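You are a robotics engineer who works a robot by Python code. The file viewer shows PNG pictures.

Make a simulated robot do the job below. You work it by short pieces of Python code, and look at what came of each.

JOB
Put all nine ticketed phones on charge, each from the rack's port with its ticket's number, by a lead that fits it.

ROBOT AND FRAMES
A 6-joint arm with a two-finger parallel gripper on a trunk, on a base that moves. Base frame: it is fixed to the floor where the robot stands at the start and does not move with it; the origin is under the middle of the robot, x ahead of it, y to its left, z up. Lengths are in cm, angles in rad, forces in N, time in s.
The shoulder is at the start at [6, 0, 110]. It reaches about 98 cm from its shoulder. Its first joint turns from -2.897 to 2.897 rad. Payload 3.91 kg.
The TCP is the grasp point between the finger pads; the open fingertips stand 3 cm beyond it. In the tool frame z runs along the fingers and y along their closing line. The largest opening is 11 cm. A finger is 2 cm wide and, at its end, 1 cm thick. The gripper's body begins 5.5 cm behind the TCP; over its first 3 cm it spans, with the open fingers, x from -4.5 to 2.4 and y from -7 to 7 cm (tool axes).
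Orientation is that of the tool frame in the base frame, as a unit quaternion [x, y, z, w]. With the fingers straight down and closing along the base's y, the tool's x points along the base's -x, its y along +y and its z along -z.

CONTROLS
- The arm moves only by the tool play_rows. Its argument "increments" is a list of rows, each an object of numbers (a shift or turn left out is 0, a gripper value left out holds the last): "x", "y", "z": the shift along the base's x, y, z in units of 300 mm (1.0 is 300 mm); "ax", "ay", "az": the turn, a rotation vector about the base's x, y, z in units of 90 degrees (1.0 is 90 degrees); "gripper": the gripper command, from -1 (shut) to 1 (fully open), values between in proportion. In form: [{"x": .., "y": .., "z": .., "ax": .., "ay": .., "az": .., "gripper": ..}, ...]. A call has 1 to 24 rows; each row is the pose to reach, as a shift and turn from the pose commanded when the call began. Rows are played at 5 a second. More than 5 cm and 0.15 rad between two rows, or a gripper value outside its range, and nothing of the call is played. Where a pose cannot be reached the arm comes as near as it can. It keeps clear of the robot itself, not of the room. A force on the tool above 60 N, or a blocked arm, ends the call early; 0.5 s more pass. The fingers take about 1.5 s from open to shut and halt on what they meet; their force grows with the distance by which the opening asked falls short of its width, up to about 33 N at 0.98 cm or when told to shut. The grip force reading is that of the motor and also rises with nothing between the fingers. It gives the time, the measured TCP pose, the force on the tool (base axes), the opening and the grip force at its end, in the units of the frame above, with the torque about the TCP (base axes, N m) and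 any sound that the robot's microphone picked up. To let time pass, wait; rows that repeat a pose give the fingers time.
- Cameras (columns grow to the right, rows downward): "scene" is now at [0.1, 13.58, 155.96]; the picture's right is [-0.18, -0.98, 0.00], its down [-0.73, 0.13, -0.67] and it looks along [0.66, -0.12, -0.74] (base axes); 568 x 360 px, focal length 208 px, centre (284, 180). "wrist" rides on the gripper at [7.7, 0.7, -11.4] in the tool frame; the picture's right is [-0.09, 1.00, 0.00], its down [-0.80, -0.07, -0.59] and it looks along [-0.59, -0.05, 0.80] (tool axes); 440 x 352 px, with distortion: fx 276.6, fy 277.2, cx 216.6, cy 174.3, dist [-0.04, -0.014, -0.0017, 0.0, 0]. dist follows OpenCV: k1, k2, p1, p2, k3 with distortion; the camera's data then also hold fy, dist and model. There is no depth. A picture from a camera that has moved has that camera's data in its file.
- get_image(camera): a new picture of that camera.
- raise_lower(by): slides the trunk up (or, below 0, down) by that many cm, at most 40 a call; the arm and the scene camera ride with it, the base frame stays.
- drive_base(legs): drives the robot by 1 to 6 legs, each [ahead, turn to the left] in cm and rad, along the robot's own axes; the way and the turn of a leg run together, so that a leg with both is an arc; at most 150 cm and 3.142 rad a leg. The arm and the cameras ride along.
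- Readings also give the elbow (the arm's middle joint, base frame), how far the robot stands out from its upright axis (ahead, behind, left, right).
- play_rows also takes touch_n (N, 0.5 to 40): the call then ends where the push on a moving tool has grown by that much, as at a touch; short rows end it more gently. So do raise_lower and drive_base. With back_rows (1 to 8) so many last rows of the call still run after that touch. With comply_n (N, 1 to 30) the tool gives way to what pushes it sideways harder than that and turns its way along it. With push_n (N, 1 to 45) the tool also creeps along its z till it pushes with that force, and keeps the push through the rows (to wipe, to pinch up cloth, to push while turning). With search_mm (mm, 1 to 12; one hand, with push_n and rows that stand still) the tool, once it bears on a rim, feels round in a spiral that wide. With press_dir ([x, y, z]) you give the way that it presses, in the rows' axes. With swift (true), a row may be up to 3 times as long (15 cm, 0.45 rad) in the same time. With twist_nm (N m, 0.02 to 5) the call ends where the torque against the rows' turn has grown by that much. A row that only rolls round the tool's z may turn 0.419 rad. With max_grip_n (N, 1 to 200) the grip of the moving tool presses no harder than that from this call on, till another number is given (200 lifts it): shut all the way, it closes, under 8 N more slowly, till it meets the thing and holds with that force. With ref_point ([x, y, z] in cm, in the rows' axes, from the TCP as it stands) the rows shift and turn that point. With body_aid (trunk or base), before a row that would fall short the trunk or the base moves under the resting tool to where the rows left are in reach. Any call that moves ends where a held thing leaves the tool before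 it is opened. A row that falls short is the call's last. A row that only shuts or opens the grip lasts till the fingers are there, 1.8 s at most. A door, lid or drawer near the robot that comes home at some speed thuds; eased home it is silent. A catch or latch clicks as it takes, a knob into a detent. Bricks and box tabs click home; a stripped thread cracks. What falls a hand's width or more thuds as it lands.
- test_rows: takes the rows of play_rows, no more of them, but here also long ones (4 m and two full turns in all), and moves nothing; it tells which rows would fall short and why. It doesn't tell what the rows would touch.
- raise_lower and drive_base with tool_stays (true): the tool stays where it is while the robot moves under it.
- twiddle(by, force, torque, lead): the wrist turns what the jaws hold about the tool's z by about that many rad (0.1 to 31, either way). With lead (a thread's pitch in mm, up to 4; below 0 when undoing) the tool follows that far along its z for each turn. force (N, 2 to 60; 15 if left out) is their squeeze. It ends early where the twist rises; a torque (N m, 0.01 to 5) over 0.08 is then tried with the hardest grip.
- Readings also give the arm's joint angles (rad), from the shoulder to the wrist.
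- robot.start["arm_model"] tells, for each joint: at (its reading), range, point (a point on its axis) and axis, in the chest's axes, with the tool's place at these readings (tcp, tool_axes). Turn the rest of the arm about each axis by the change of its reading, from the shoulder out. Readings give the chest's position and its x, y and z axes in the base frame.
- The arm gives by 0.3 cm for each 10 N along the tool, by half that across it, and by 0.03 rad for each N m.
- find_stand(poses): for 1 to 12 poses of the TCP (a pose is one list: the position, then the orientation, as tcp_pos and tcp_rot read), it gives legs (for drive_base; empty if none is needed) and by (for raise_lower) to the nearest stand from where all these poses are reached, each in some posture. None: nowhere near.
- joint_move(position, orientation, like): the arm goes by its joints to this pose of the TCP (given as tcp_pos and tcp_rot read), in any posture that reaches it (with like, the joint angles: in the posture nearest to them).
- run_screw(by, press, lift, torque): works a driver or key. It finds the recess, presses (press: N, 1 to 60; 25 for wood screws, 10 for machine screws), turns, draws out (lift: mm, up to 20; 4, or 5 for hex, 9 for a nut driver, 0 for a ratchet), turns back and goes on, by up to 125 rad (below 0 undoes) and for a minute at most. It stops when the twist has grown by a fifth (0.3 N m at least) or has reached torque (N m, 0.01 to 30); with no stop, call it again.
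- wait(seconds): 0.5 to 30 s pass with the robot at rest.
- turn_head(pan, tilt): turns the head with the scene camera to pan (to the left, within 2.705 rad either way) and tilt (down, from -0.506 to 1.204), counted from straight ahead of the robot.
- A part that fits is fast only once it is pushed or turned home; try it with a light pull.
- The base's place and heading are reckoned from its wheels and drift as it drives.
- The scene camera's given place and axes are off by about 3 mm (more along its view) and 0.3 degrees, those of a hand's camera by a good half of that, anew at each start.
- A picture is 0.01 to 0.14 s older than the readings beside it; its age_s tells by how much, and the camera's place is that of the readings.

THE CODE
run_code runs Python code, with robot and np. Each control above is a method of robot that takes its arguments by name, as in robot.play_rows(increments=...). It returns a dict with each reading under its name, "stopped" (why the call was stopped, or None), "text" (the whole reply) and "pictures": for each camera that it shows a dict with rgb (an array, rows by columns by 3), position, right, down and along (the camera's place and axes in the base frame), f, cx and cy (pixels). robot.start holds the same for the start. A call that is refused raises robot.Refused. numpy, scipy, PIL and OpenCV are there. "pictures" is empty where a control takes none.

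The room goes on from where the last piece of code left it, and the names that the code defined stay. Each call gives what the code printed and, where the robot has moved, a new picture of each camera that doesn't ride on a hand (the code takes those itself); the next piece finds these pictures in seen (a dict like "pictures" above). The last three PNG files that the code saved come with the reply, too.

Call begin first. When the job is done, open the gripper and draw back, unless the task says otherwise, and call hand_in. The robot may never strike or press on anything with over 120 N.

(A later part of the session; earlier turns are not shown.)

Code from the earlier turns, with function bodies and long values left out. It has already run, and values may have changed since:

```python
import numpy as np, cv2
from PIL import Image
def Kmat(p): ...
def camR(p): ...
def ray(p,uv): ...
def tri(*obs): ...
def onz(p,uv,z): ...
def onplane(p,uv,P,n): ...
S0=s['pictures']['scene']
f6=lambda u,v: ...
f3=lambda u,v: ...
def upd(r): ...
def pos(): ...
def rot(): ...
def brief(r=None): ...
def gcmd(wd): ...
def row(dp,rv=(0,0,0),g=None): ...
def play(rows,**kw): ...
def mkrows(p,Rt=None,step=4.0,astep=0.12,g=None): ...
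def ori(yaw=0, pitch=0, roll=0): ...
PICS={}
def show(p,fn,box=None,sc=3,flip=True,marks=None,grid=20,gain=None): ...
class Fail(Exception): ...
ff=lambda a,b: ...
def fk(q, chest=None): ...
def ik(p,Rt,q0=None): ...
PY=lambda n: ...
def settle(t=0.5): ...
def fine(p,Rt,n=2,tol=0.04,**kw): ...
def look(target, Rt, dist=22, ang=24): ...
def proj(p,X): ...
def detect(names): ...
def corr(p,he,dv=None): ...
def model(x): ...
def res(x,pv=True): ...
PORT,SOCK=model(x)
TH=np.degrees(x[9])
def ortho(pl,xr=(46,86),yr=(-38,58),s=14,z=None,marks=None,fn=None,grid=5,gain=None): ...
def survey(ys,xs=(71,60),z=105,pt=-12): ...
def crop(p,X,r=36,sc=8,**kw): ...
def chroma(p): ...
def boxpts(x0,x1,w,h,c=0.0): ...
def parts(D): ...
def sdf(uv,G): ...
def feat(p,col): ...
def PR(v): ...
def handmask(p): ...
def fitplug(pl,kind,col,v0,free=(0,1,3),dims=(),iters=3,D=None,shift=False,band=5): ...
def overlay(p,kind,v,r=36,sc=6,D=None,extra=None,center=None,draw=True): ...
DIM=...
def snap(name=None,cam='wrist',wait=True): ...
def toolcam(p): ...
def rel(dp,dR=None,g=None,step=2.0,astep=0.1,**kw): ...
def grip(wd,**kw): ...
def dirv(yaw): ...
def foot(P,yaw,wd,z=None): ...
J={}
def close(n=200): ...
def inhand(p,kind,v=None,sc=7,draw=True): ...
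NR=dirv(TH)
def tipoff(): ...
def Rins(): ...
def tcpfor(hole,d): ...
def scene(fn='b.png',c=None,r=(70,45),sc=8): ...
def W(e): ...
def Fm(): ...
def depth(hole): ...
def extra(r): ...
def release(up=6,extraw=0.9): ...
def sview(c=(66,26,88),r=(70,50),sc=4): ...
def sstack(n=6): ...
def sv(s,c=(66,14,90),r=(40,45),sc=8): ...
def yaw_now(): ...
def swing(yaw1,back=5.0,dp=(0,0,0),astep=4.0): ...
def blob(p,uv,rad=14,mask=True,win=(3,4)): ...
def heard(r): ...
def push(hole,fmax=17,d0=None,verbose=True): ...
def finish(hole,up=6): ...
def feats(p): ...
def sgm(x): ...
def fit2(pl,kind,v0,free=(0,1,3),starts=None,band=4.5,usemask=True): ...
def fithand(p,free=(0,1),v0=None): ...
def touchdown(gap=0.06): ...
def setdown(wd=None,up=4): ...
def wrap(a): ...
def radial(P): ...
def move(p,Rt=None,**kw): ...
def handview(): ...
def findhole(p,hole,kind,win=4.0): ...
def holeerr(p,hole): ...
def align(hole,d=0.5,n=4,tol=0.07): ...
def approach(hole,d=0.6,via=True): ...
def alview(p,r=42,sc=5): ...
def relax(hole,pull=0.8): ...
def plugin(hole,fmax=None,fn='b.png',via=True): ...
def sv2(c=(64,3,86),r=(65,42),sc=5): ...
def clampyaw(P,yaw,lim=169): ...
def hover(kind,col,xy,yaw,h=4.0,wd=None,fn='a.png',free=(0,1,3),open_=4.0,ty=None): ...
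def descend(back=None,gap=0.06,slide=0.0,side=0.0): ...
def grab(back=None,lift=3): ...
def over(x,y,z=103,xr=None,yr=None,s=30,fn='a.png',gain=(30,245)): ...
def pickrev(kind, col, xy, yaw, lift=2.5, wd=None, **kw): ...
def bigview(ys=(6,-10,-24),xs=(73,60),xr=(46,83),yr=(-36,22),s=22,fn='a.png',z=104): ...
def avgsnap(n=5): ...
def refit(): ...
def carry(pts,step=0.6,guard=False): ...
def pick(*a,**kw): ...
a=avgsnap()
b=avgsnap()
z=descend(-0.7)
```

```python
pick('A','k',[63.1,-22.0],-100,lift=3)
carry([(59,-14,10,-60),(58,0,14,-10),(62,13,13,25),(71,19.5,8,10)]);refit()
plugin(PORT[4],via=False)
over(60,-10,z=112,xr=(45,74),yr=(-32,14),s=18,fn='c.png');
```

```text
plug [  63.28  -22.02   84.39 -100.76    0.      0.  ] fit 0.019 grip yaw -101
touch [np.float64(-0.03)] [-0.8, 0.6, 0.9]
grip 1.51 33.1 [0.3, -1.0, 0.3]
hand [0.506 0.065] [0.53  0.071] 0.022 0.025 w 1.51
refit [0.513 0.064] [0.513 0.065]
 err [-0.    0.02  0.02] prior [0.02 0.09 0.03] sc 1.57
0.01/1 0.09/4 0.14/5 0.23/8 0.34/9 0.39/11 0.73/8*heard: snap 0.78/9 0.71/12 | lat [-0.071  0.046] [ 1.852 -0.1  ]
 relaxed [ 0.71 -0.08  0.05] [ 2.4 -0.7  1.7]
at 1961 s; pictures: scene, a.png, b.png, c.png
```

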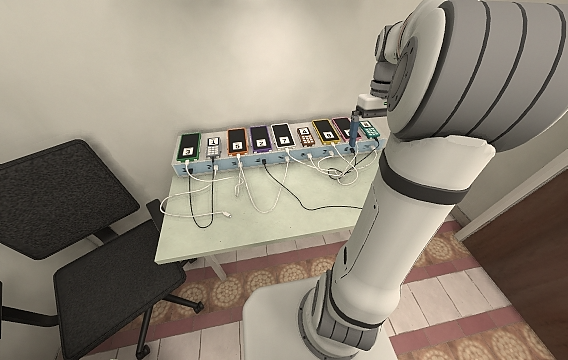

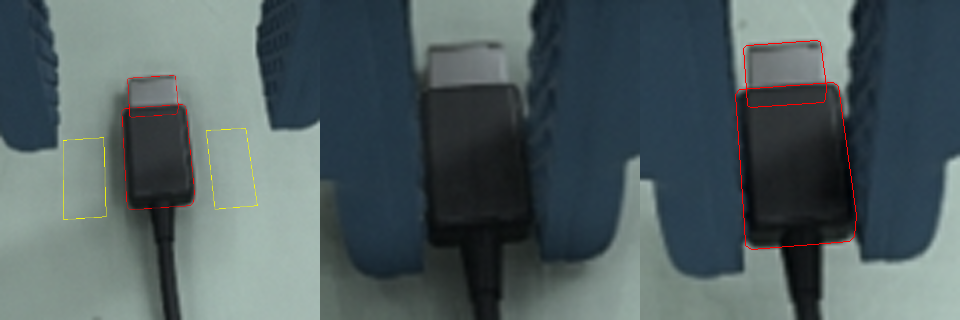

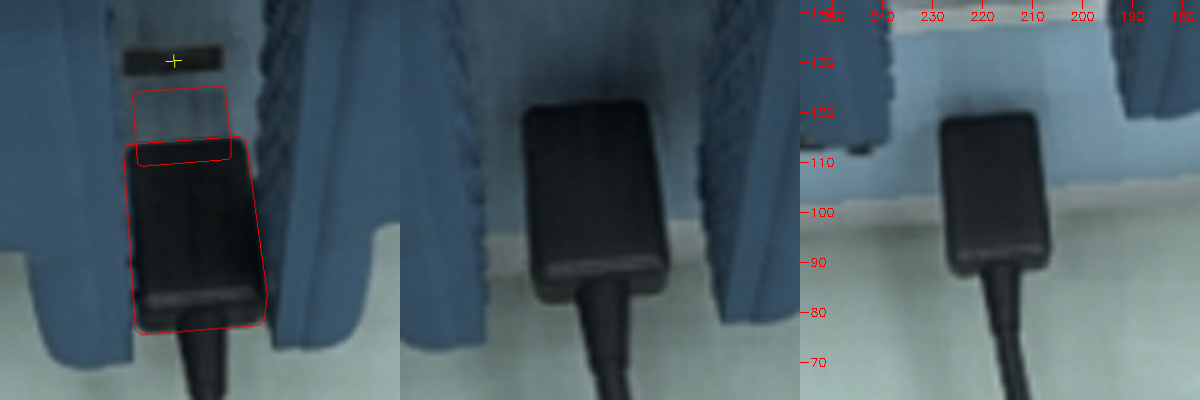

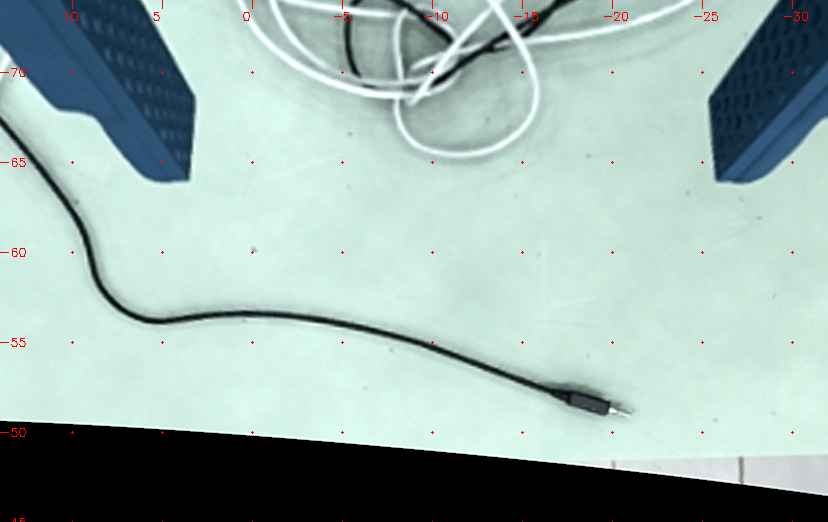

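```python
def repush(kind,col,hole,fmax=17):
    J.update(kind=kind,col=col);D=DIM[kind];J['h']=np.array([0.35,0.05,-3+D['H']/2-0.06,0,0,0]);wd=D['W']+0.9
    P=tcpfor(hole,-D['ml'])
    move(np.r_[pos()[:2],max(pos()[2],103)],None,g=gcmd(wd));move([P[0]-2,P[1],103],ori(TH),g=gcmd(wd));move(P+[0,0,4],ori(TH),g=gcmd(wd));p=snap()
    d=P-p['tcp'];rel([d[0],d[1],0]);r=rel([0,0,d[2]],step=0.3,touch_n=3)
    if r['stopped']: raise Fail('touched')
    close();p1=snap();h,e=fithand(p1);J['h'][:2]=h[:2];print(h,e,depth(hole))
    log=[]
    for i in range(10):
        r=rel(NR*0.13,step=0.07,touch_n=12);hh=heard(r);F=Fm();log.append('%.2f/%.0f%s'%(depth(hole)[0],-F[0],hh or ''))
        if F[0]<-fmax: break
    print(' '.join(log));p2=snap();print(fithand(p2)[0])
    return np.hstack([inhand(p1,kind,sc=5,draw=False),inhand(p2,kind,sc=5,draw=False),finish(hole)[:,400:]])
Image.fromarray(repush('A','k',PORT[4])).save('b.png')
```

```text
grip 1.46 32.5 [-0.9, -2.7, 0.5]
[ 0.711  0.055 -2.67   0.     0.     0.   ] 0.024258260862689326 [ 0.977  0.023 -0.159]
0.98/4 0.95/8 0.96/11 0.96/13 0.96/16 0.96/18
[ 0.75   0.045 -2.67   0.     0.     0.   ]
 relaxed [ 0.96  0.04 -0.05] [ 1.9 -1.5  0.6]
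at 1994 s; pictures: scene, b.png
```

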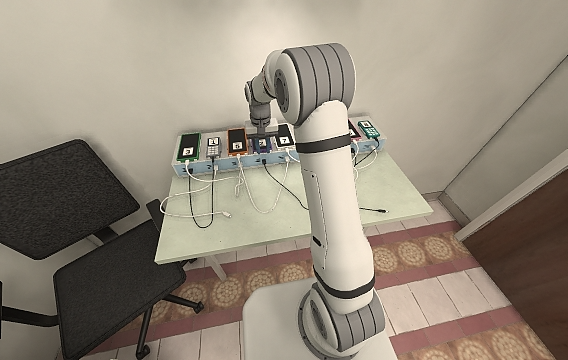

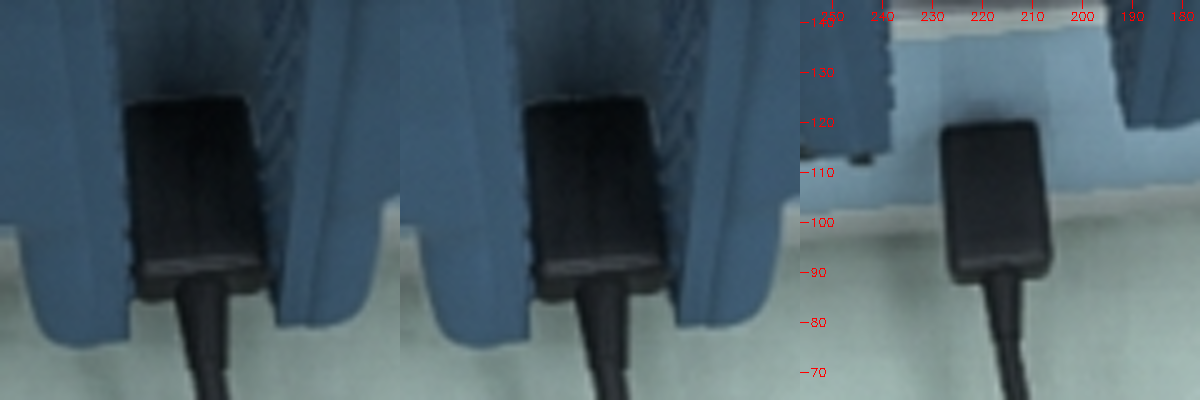

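```python
pick('B','k',[51.6,-18.7],-107,back=0.42,wd=1.8,lift=3)
carry([(56,-12,10,-70),(64,-3,14,-25),(74,0.8,11,0)]);refit()
plugin(SOCK[6],via=False)
over(66,36,z=108,xr=(48,78),yr=(16,60),s=18,fn='c.png');
```

```text
plug [  51.71  -18.63   84.4  -106.99    0.      0.  ] fit 0.023 grip yaw -107
touch [np.float64(0.01)] [-0.3, -1.3, 0.3]
grip 0.77 33.4 [0.3, -0.5, -0.8]
hand [0.187 0.065] [0.234 0.071] 0.024 0.030 w 0.77
refit [0.185 0.066] [0.234 0.066]
 err [-0.11  0.11 -0.03] prior [-0.1   0.13 -0.02] sc 1.20
 err [-0.02  0.1  -0.01] prior [0.05 0.19 0.04] sc 1.16
 err [-0.04  0.01 -0.01] prior [0.   0.05 0.02] sc 1.27
-0.22/-0 -0.01/1 0.01/1 0.13/0 0.38/2 0.45/4 0.62/2 0.79/6 0.83/6 0.86/7 1.02/11 1.27/9*heard: snap 1.38/10 1.38/14 1.37/16 | lat [0.169 0.098] [-1.042  1.6  ]
 relaxed [ 1.31 -0.01  0.1 ] [ 2.6 -0.1 -0.3]
at 2075 s; pictures: scene, a.png, b.png, c.png
```

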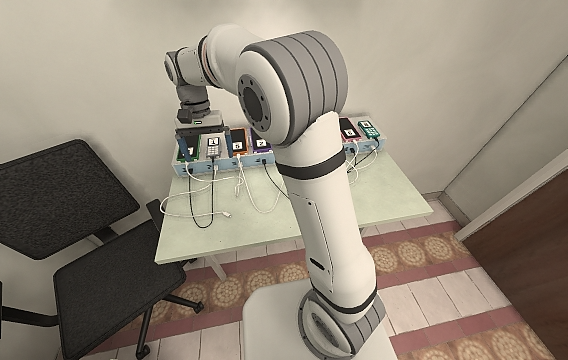

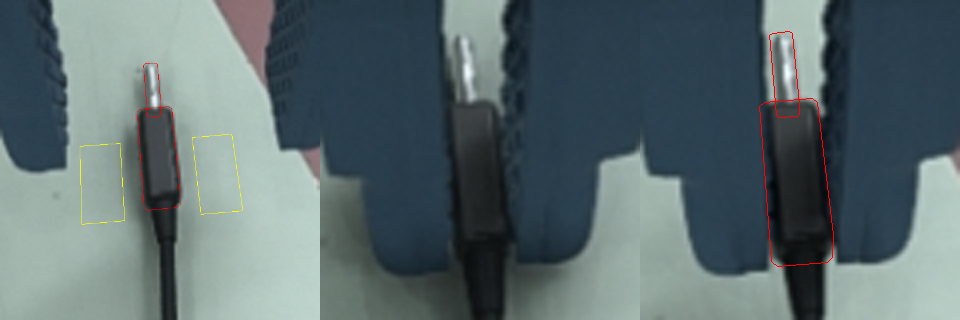

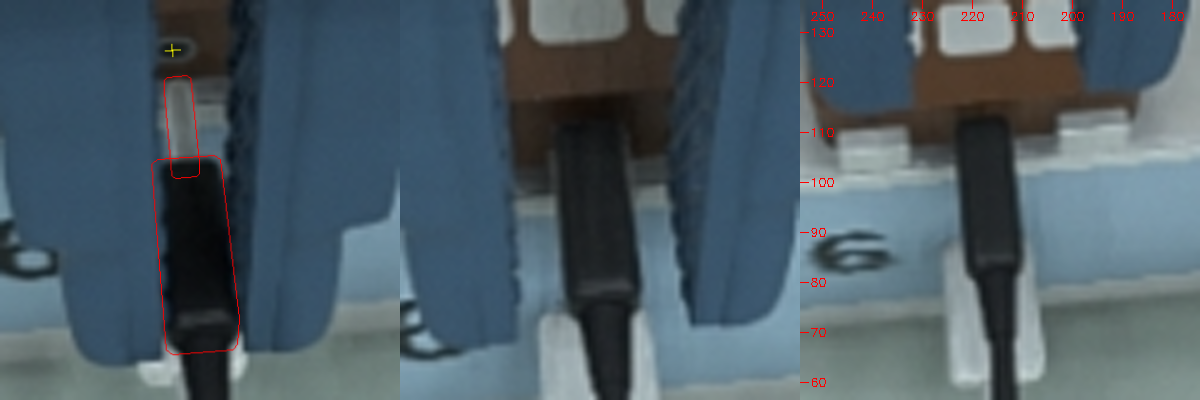

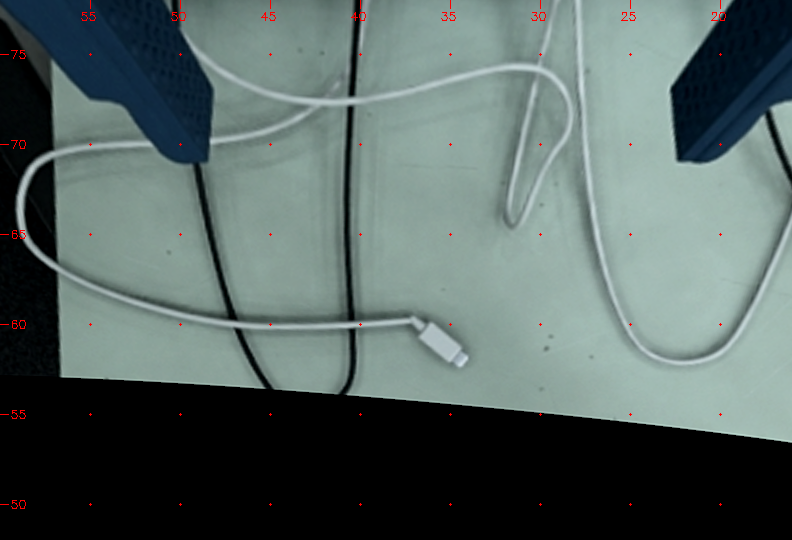

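```python
pick('C','w',[59.0,35.6],-130,lift=3)
carry([(57,28,10,-90),(62,21,15,-50)]);carry([(70,20,14,-15),(74.5,20.2,11,0)],guard=True);refit()
plugin(SOCK[4],via=False)
```

```text
plug [  59.06   35.64   84.31 -129.42    0.      0.  ] fit 0.009 grip yaw -129
touch [np.float64(0.02)] [-0.7, 0.8, 1.1]
grip 1.12 33.2 [-1.3, 0.3, 0.3]
hand [0.513 0.054] [0.48  0.056] 0.014 0.010 w 1.12
F [-0.014 -0.5    0.1  ]
refit [0.466 0.063] [0.48  0.056]
 err [ 0.03 -0.07  0.01] prior [ 0.02 -0.03  0.  ] sc 1.59
 err [ 0.03 -0.07  0.01] prior [ 0.02 -0.03  0.  ] sc 1.63
 err [-0.09 -0.06 -0.04] prior [-0.09 -0.06 -0.04] sc 1.52
-0.34/0 -0.07/1 0.07/4 0.16/7 0.19/7 0.35/9 0.41/9*heard: snap 0.73/12 0.74/15 | lat [-0.054  0.089] [ 2.239 -1.6  ]
 relaxed [0.49 0.02 0.02] [ 1.7 -0.2  1.3]
at 2143 s; pictures: scene, a.png, b.png
```

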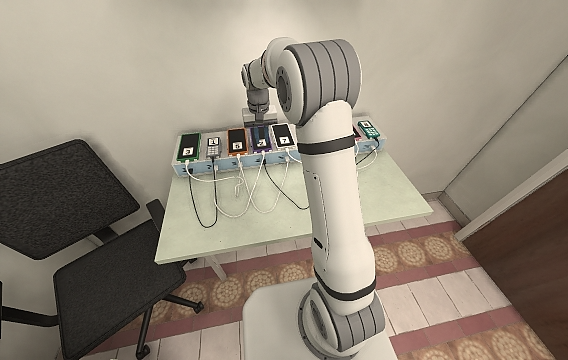

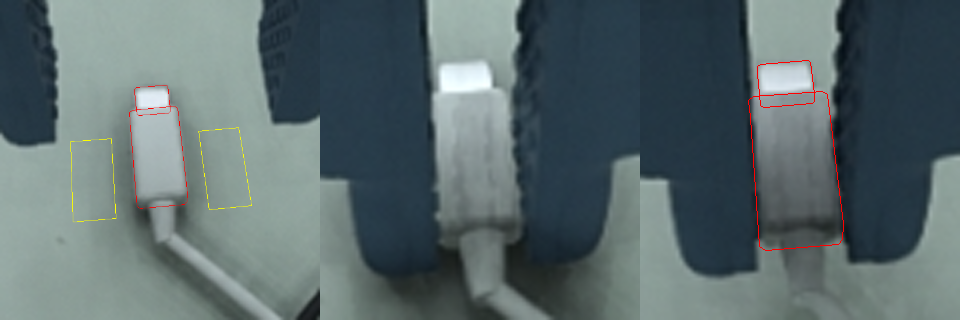

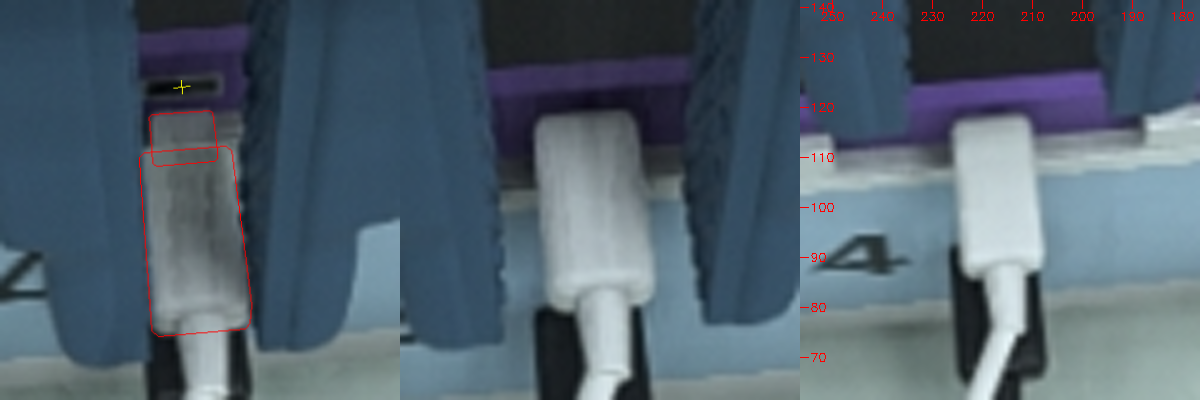

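```python
move([76,20,106],ori(0),g=1)
tiles={}
for n in range(1,10):
    yw=-88.3 if n>=5 else 91.7
    if n in(1,5): move([72,PY(n),108],ori(yw),g=1)
    Rt=ori(yw,0);tgt=PORT[n]+[0.2,0,2]
    P=look(tgt,Rt,dist=25,ang=22);P[0]+=(-0.9 if yw>0 else -0.3)
    move(P,Rt,g=1);p=avgsnap(3);PICS['v%d'%n]=p
    c=crop(p,tgt-NR*1.0,r=34,sc=7)
    c=np.ascontiguousarray(np.rot90(c,1 if yw>0 else -1));cv2.putText(c,str(n),(20,450),0,1.2,(255,0,0),2);tiles[n]=c
print(pos())
Image.fromarray(np.vstack([np.hstack([tiles[i*3+j+1] for j in range(3)]) for i in range(3)])).save('a.png')
```

```text
[ 81.27 -26.23 102.03]
Traceback (most recent call last):
  File "code99", line 13, in <module>
    Image.fromarray(np.vstack([np.hstack([tiles[i*3+j+1] for j in range(3)]) for i in range(3)])).save('a.png')
    ~~~~~~~~~~~~~~~^^^^^^^^^^^^^^^^^^^^^^^^^^^^^^^^^^^^^^^^^^^^^^^^^^^^^^^^^^^^^^^^^^^^^^^^^^^^^^
TypeError: Cannot handle this data type: (1, 1, 3), <f8
at 2168 s; pictures: scene
```

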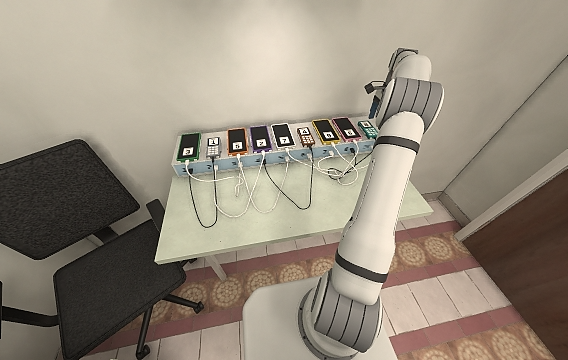

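```python
Image.fromarray(np.clip(np.vstack([np.hstack([tiles[i*3+j+1] for j in range(3)]) for i in range(3)]),0,255).astype(np.uint8)).save('a.png')
move([76,-22,108],ori(0,0),g=1);T=[]
for y in (-18,10,39):
    move([80,y,114],ori(0,8),g=1);T.append(snap())
ortho(T,(79,99),(-34,55),15,z=93.2,fn='b.png',grid=0);
```

```text
at 2177 s; pictures: scene, a.png, b.png
```

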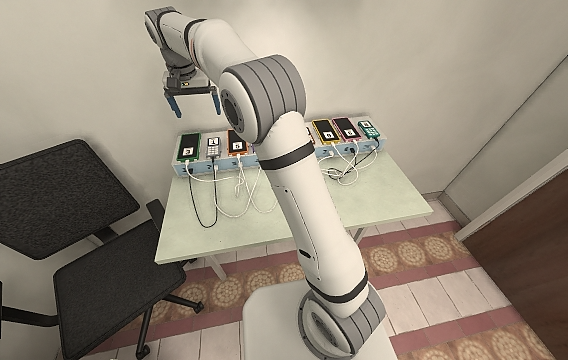

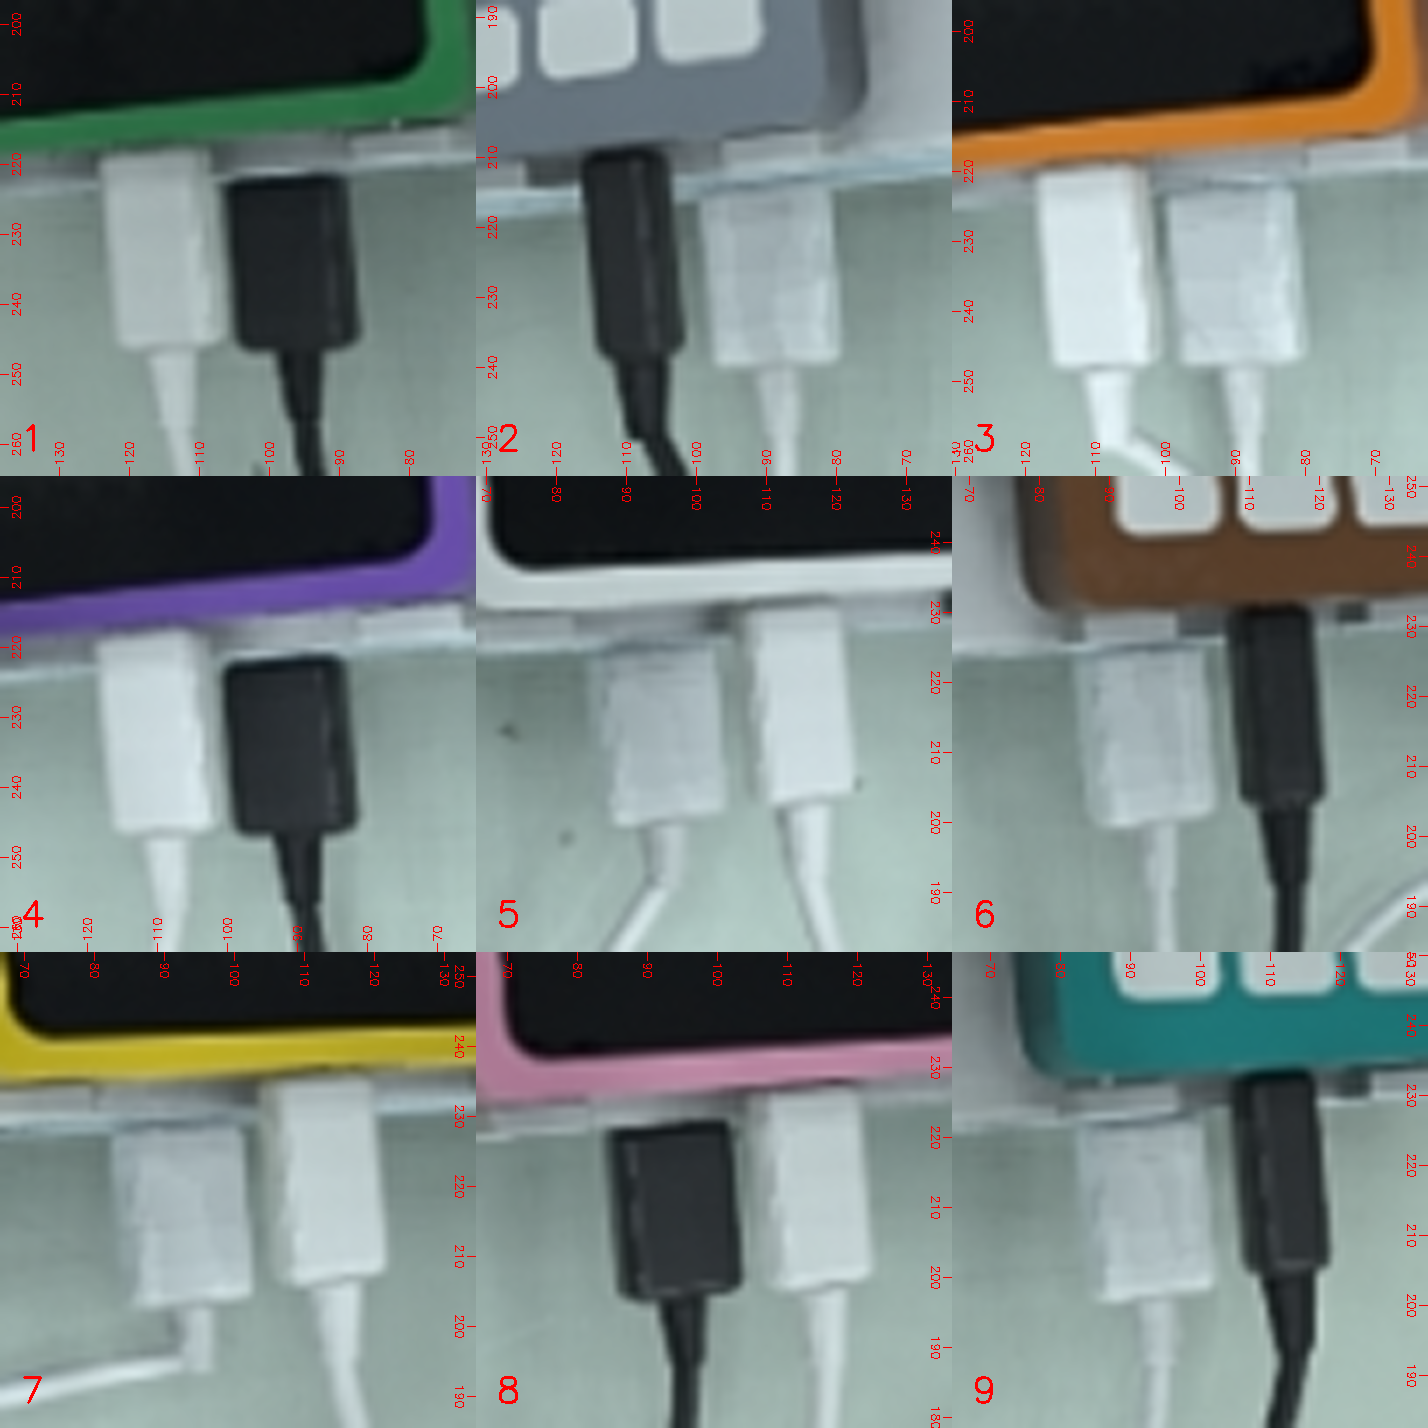

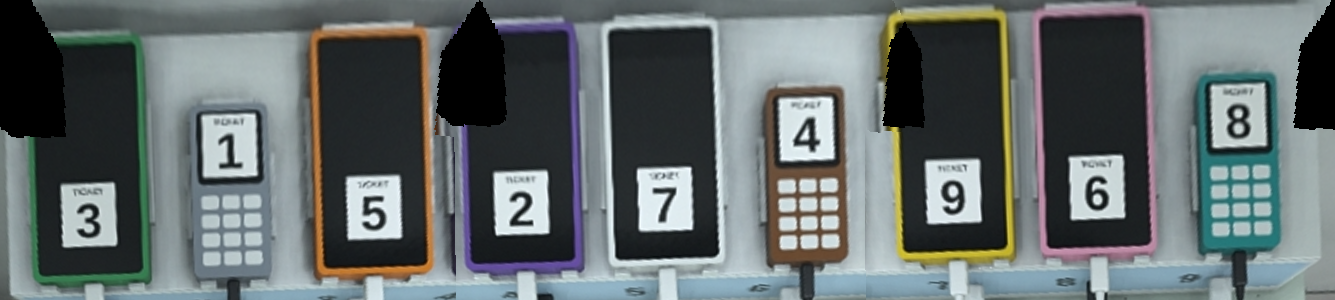

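```python
for z in (85,95,105): print(onz(S0,(90,137),z),onz(S0,(137,197),z))
move([74,54,114],ori(-50,0),g=1);a=snap()
move([70,10,114],ori(0,0));move([75,-36,112],ori(50,0),g=1);b=snap()
Image.fromarray(np.hstack([show(p,None,sc=2,grid=0) for p in(a,b)])).save('a.png')
```

```text
[114.591 103.67   85.   ] [64.532 65.612 85.   ]
[98.457 90.974 95.   ] [55.452 58.28  95.   ]
[ 82.322  78.278 105.   ] [ 46.372  50.947 105.   ]
at 2187 s; pictures: scene, a.png
```

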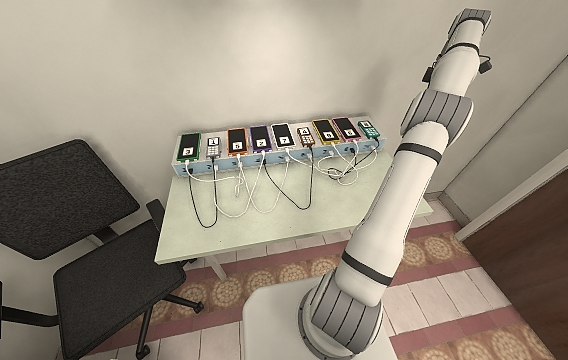

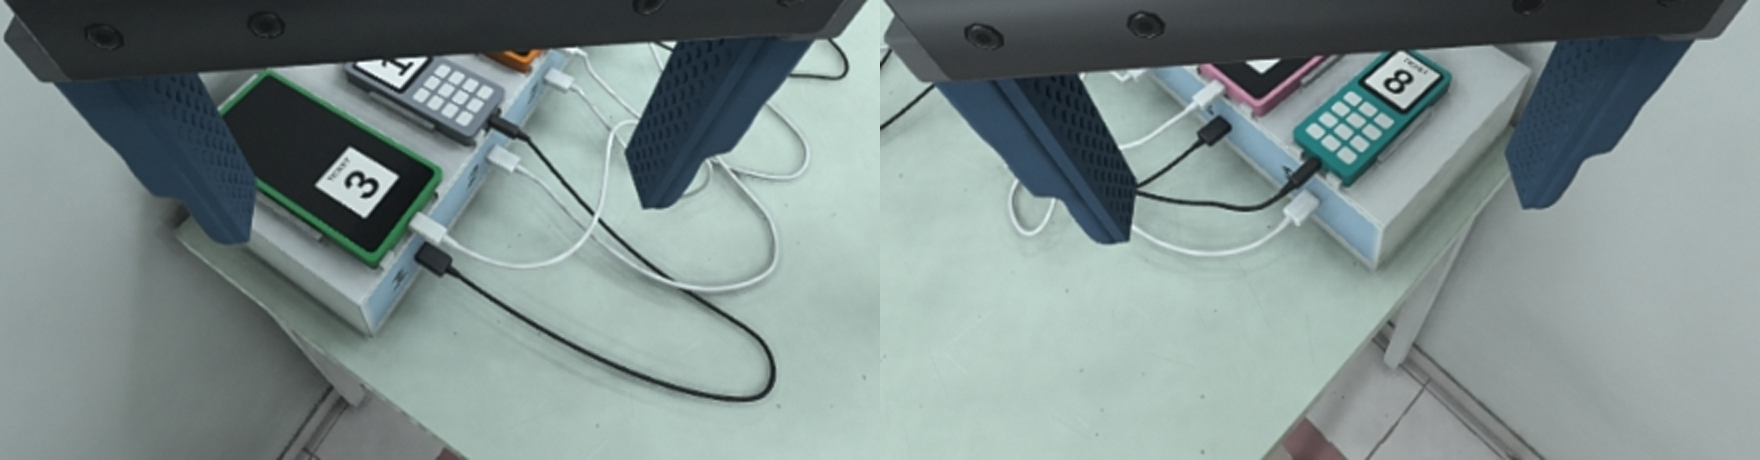

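```python
move([68,-12,112],ori(0,0),g=1);a=snap()
move([52,-24,122],ori(0,0),g=1);r=settle(10);brief()
s=sstack(5)
show(s,'a.png',box=(160,105,400,245),sc=6,grid=0);show(a,'b.png',box=(60,0,400,205),sc=3,grid=0);
```

```text
t 2201.0 p [51.87, -24.19, 122.05] q [0.002, 1.0, -0.002, -0.001] F [-0.5, -0.9, -0.6] T [0.02, 0.04, 0.0] w 10.98 0.0 stop None []
at 2201 s; pictures: scene, a.png, b.png
```

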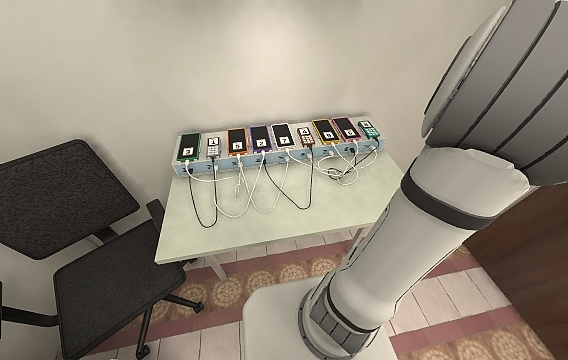

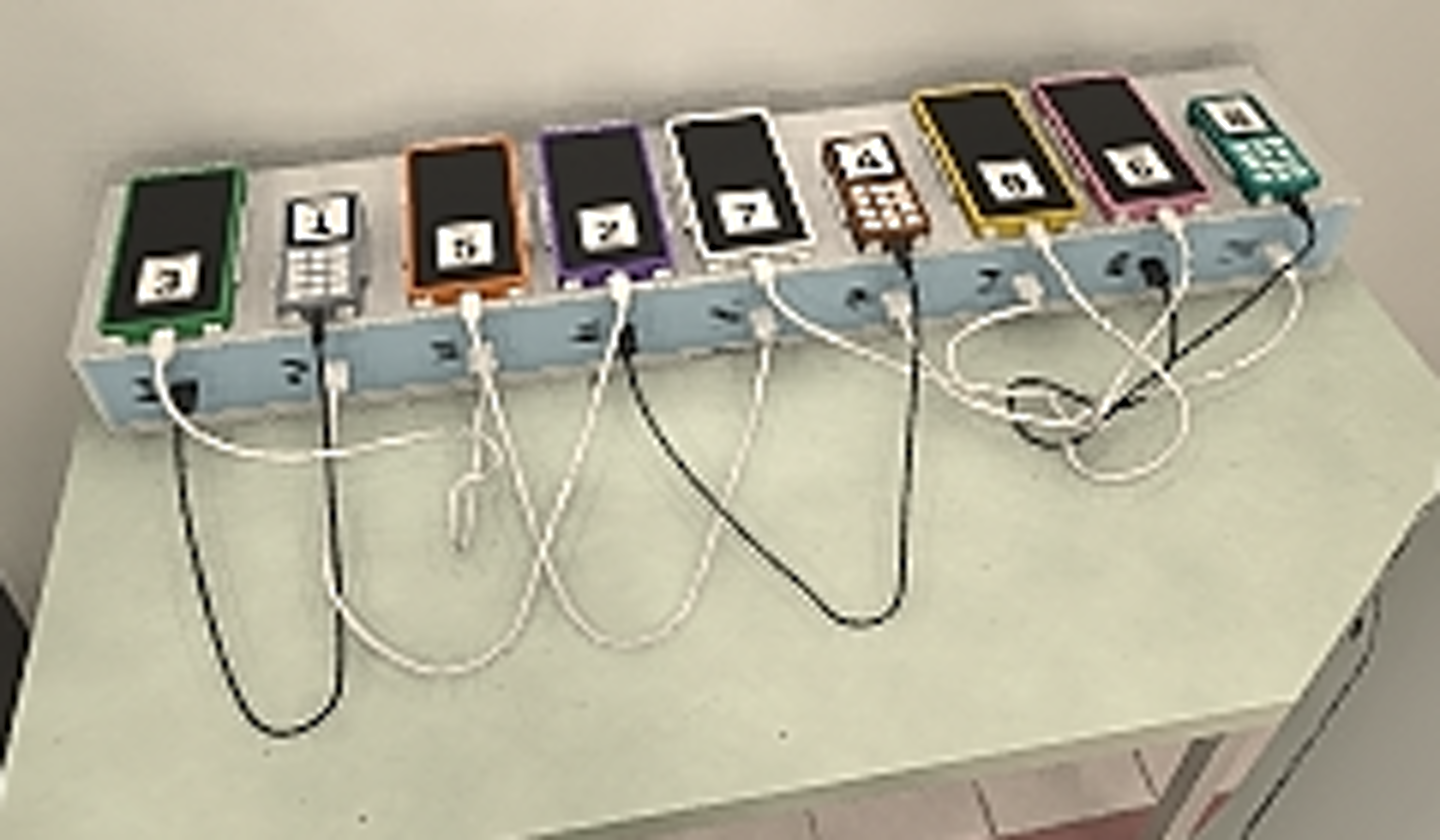

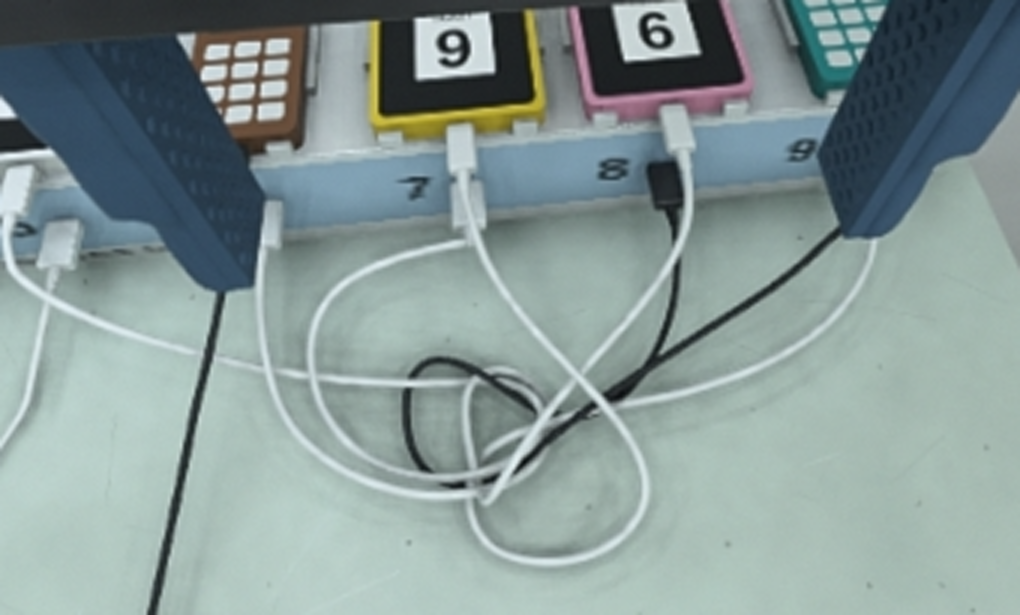

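Request:
hand_in()

```text
Handed in.
```

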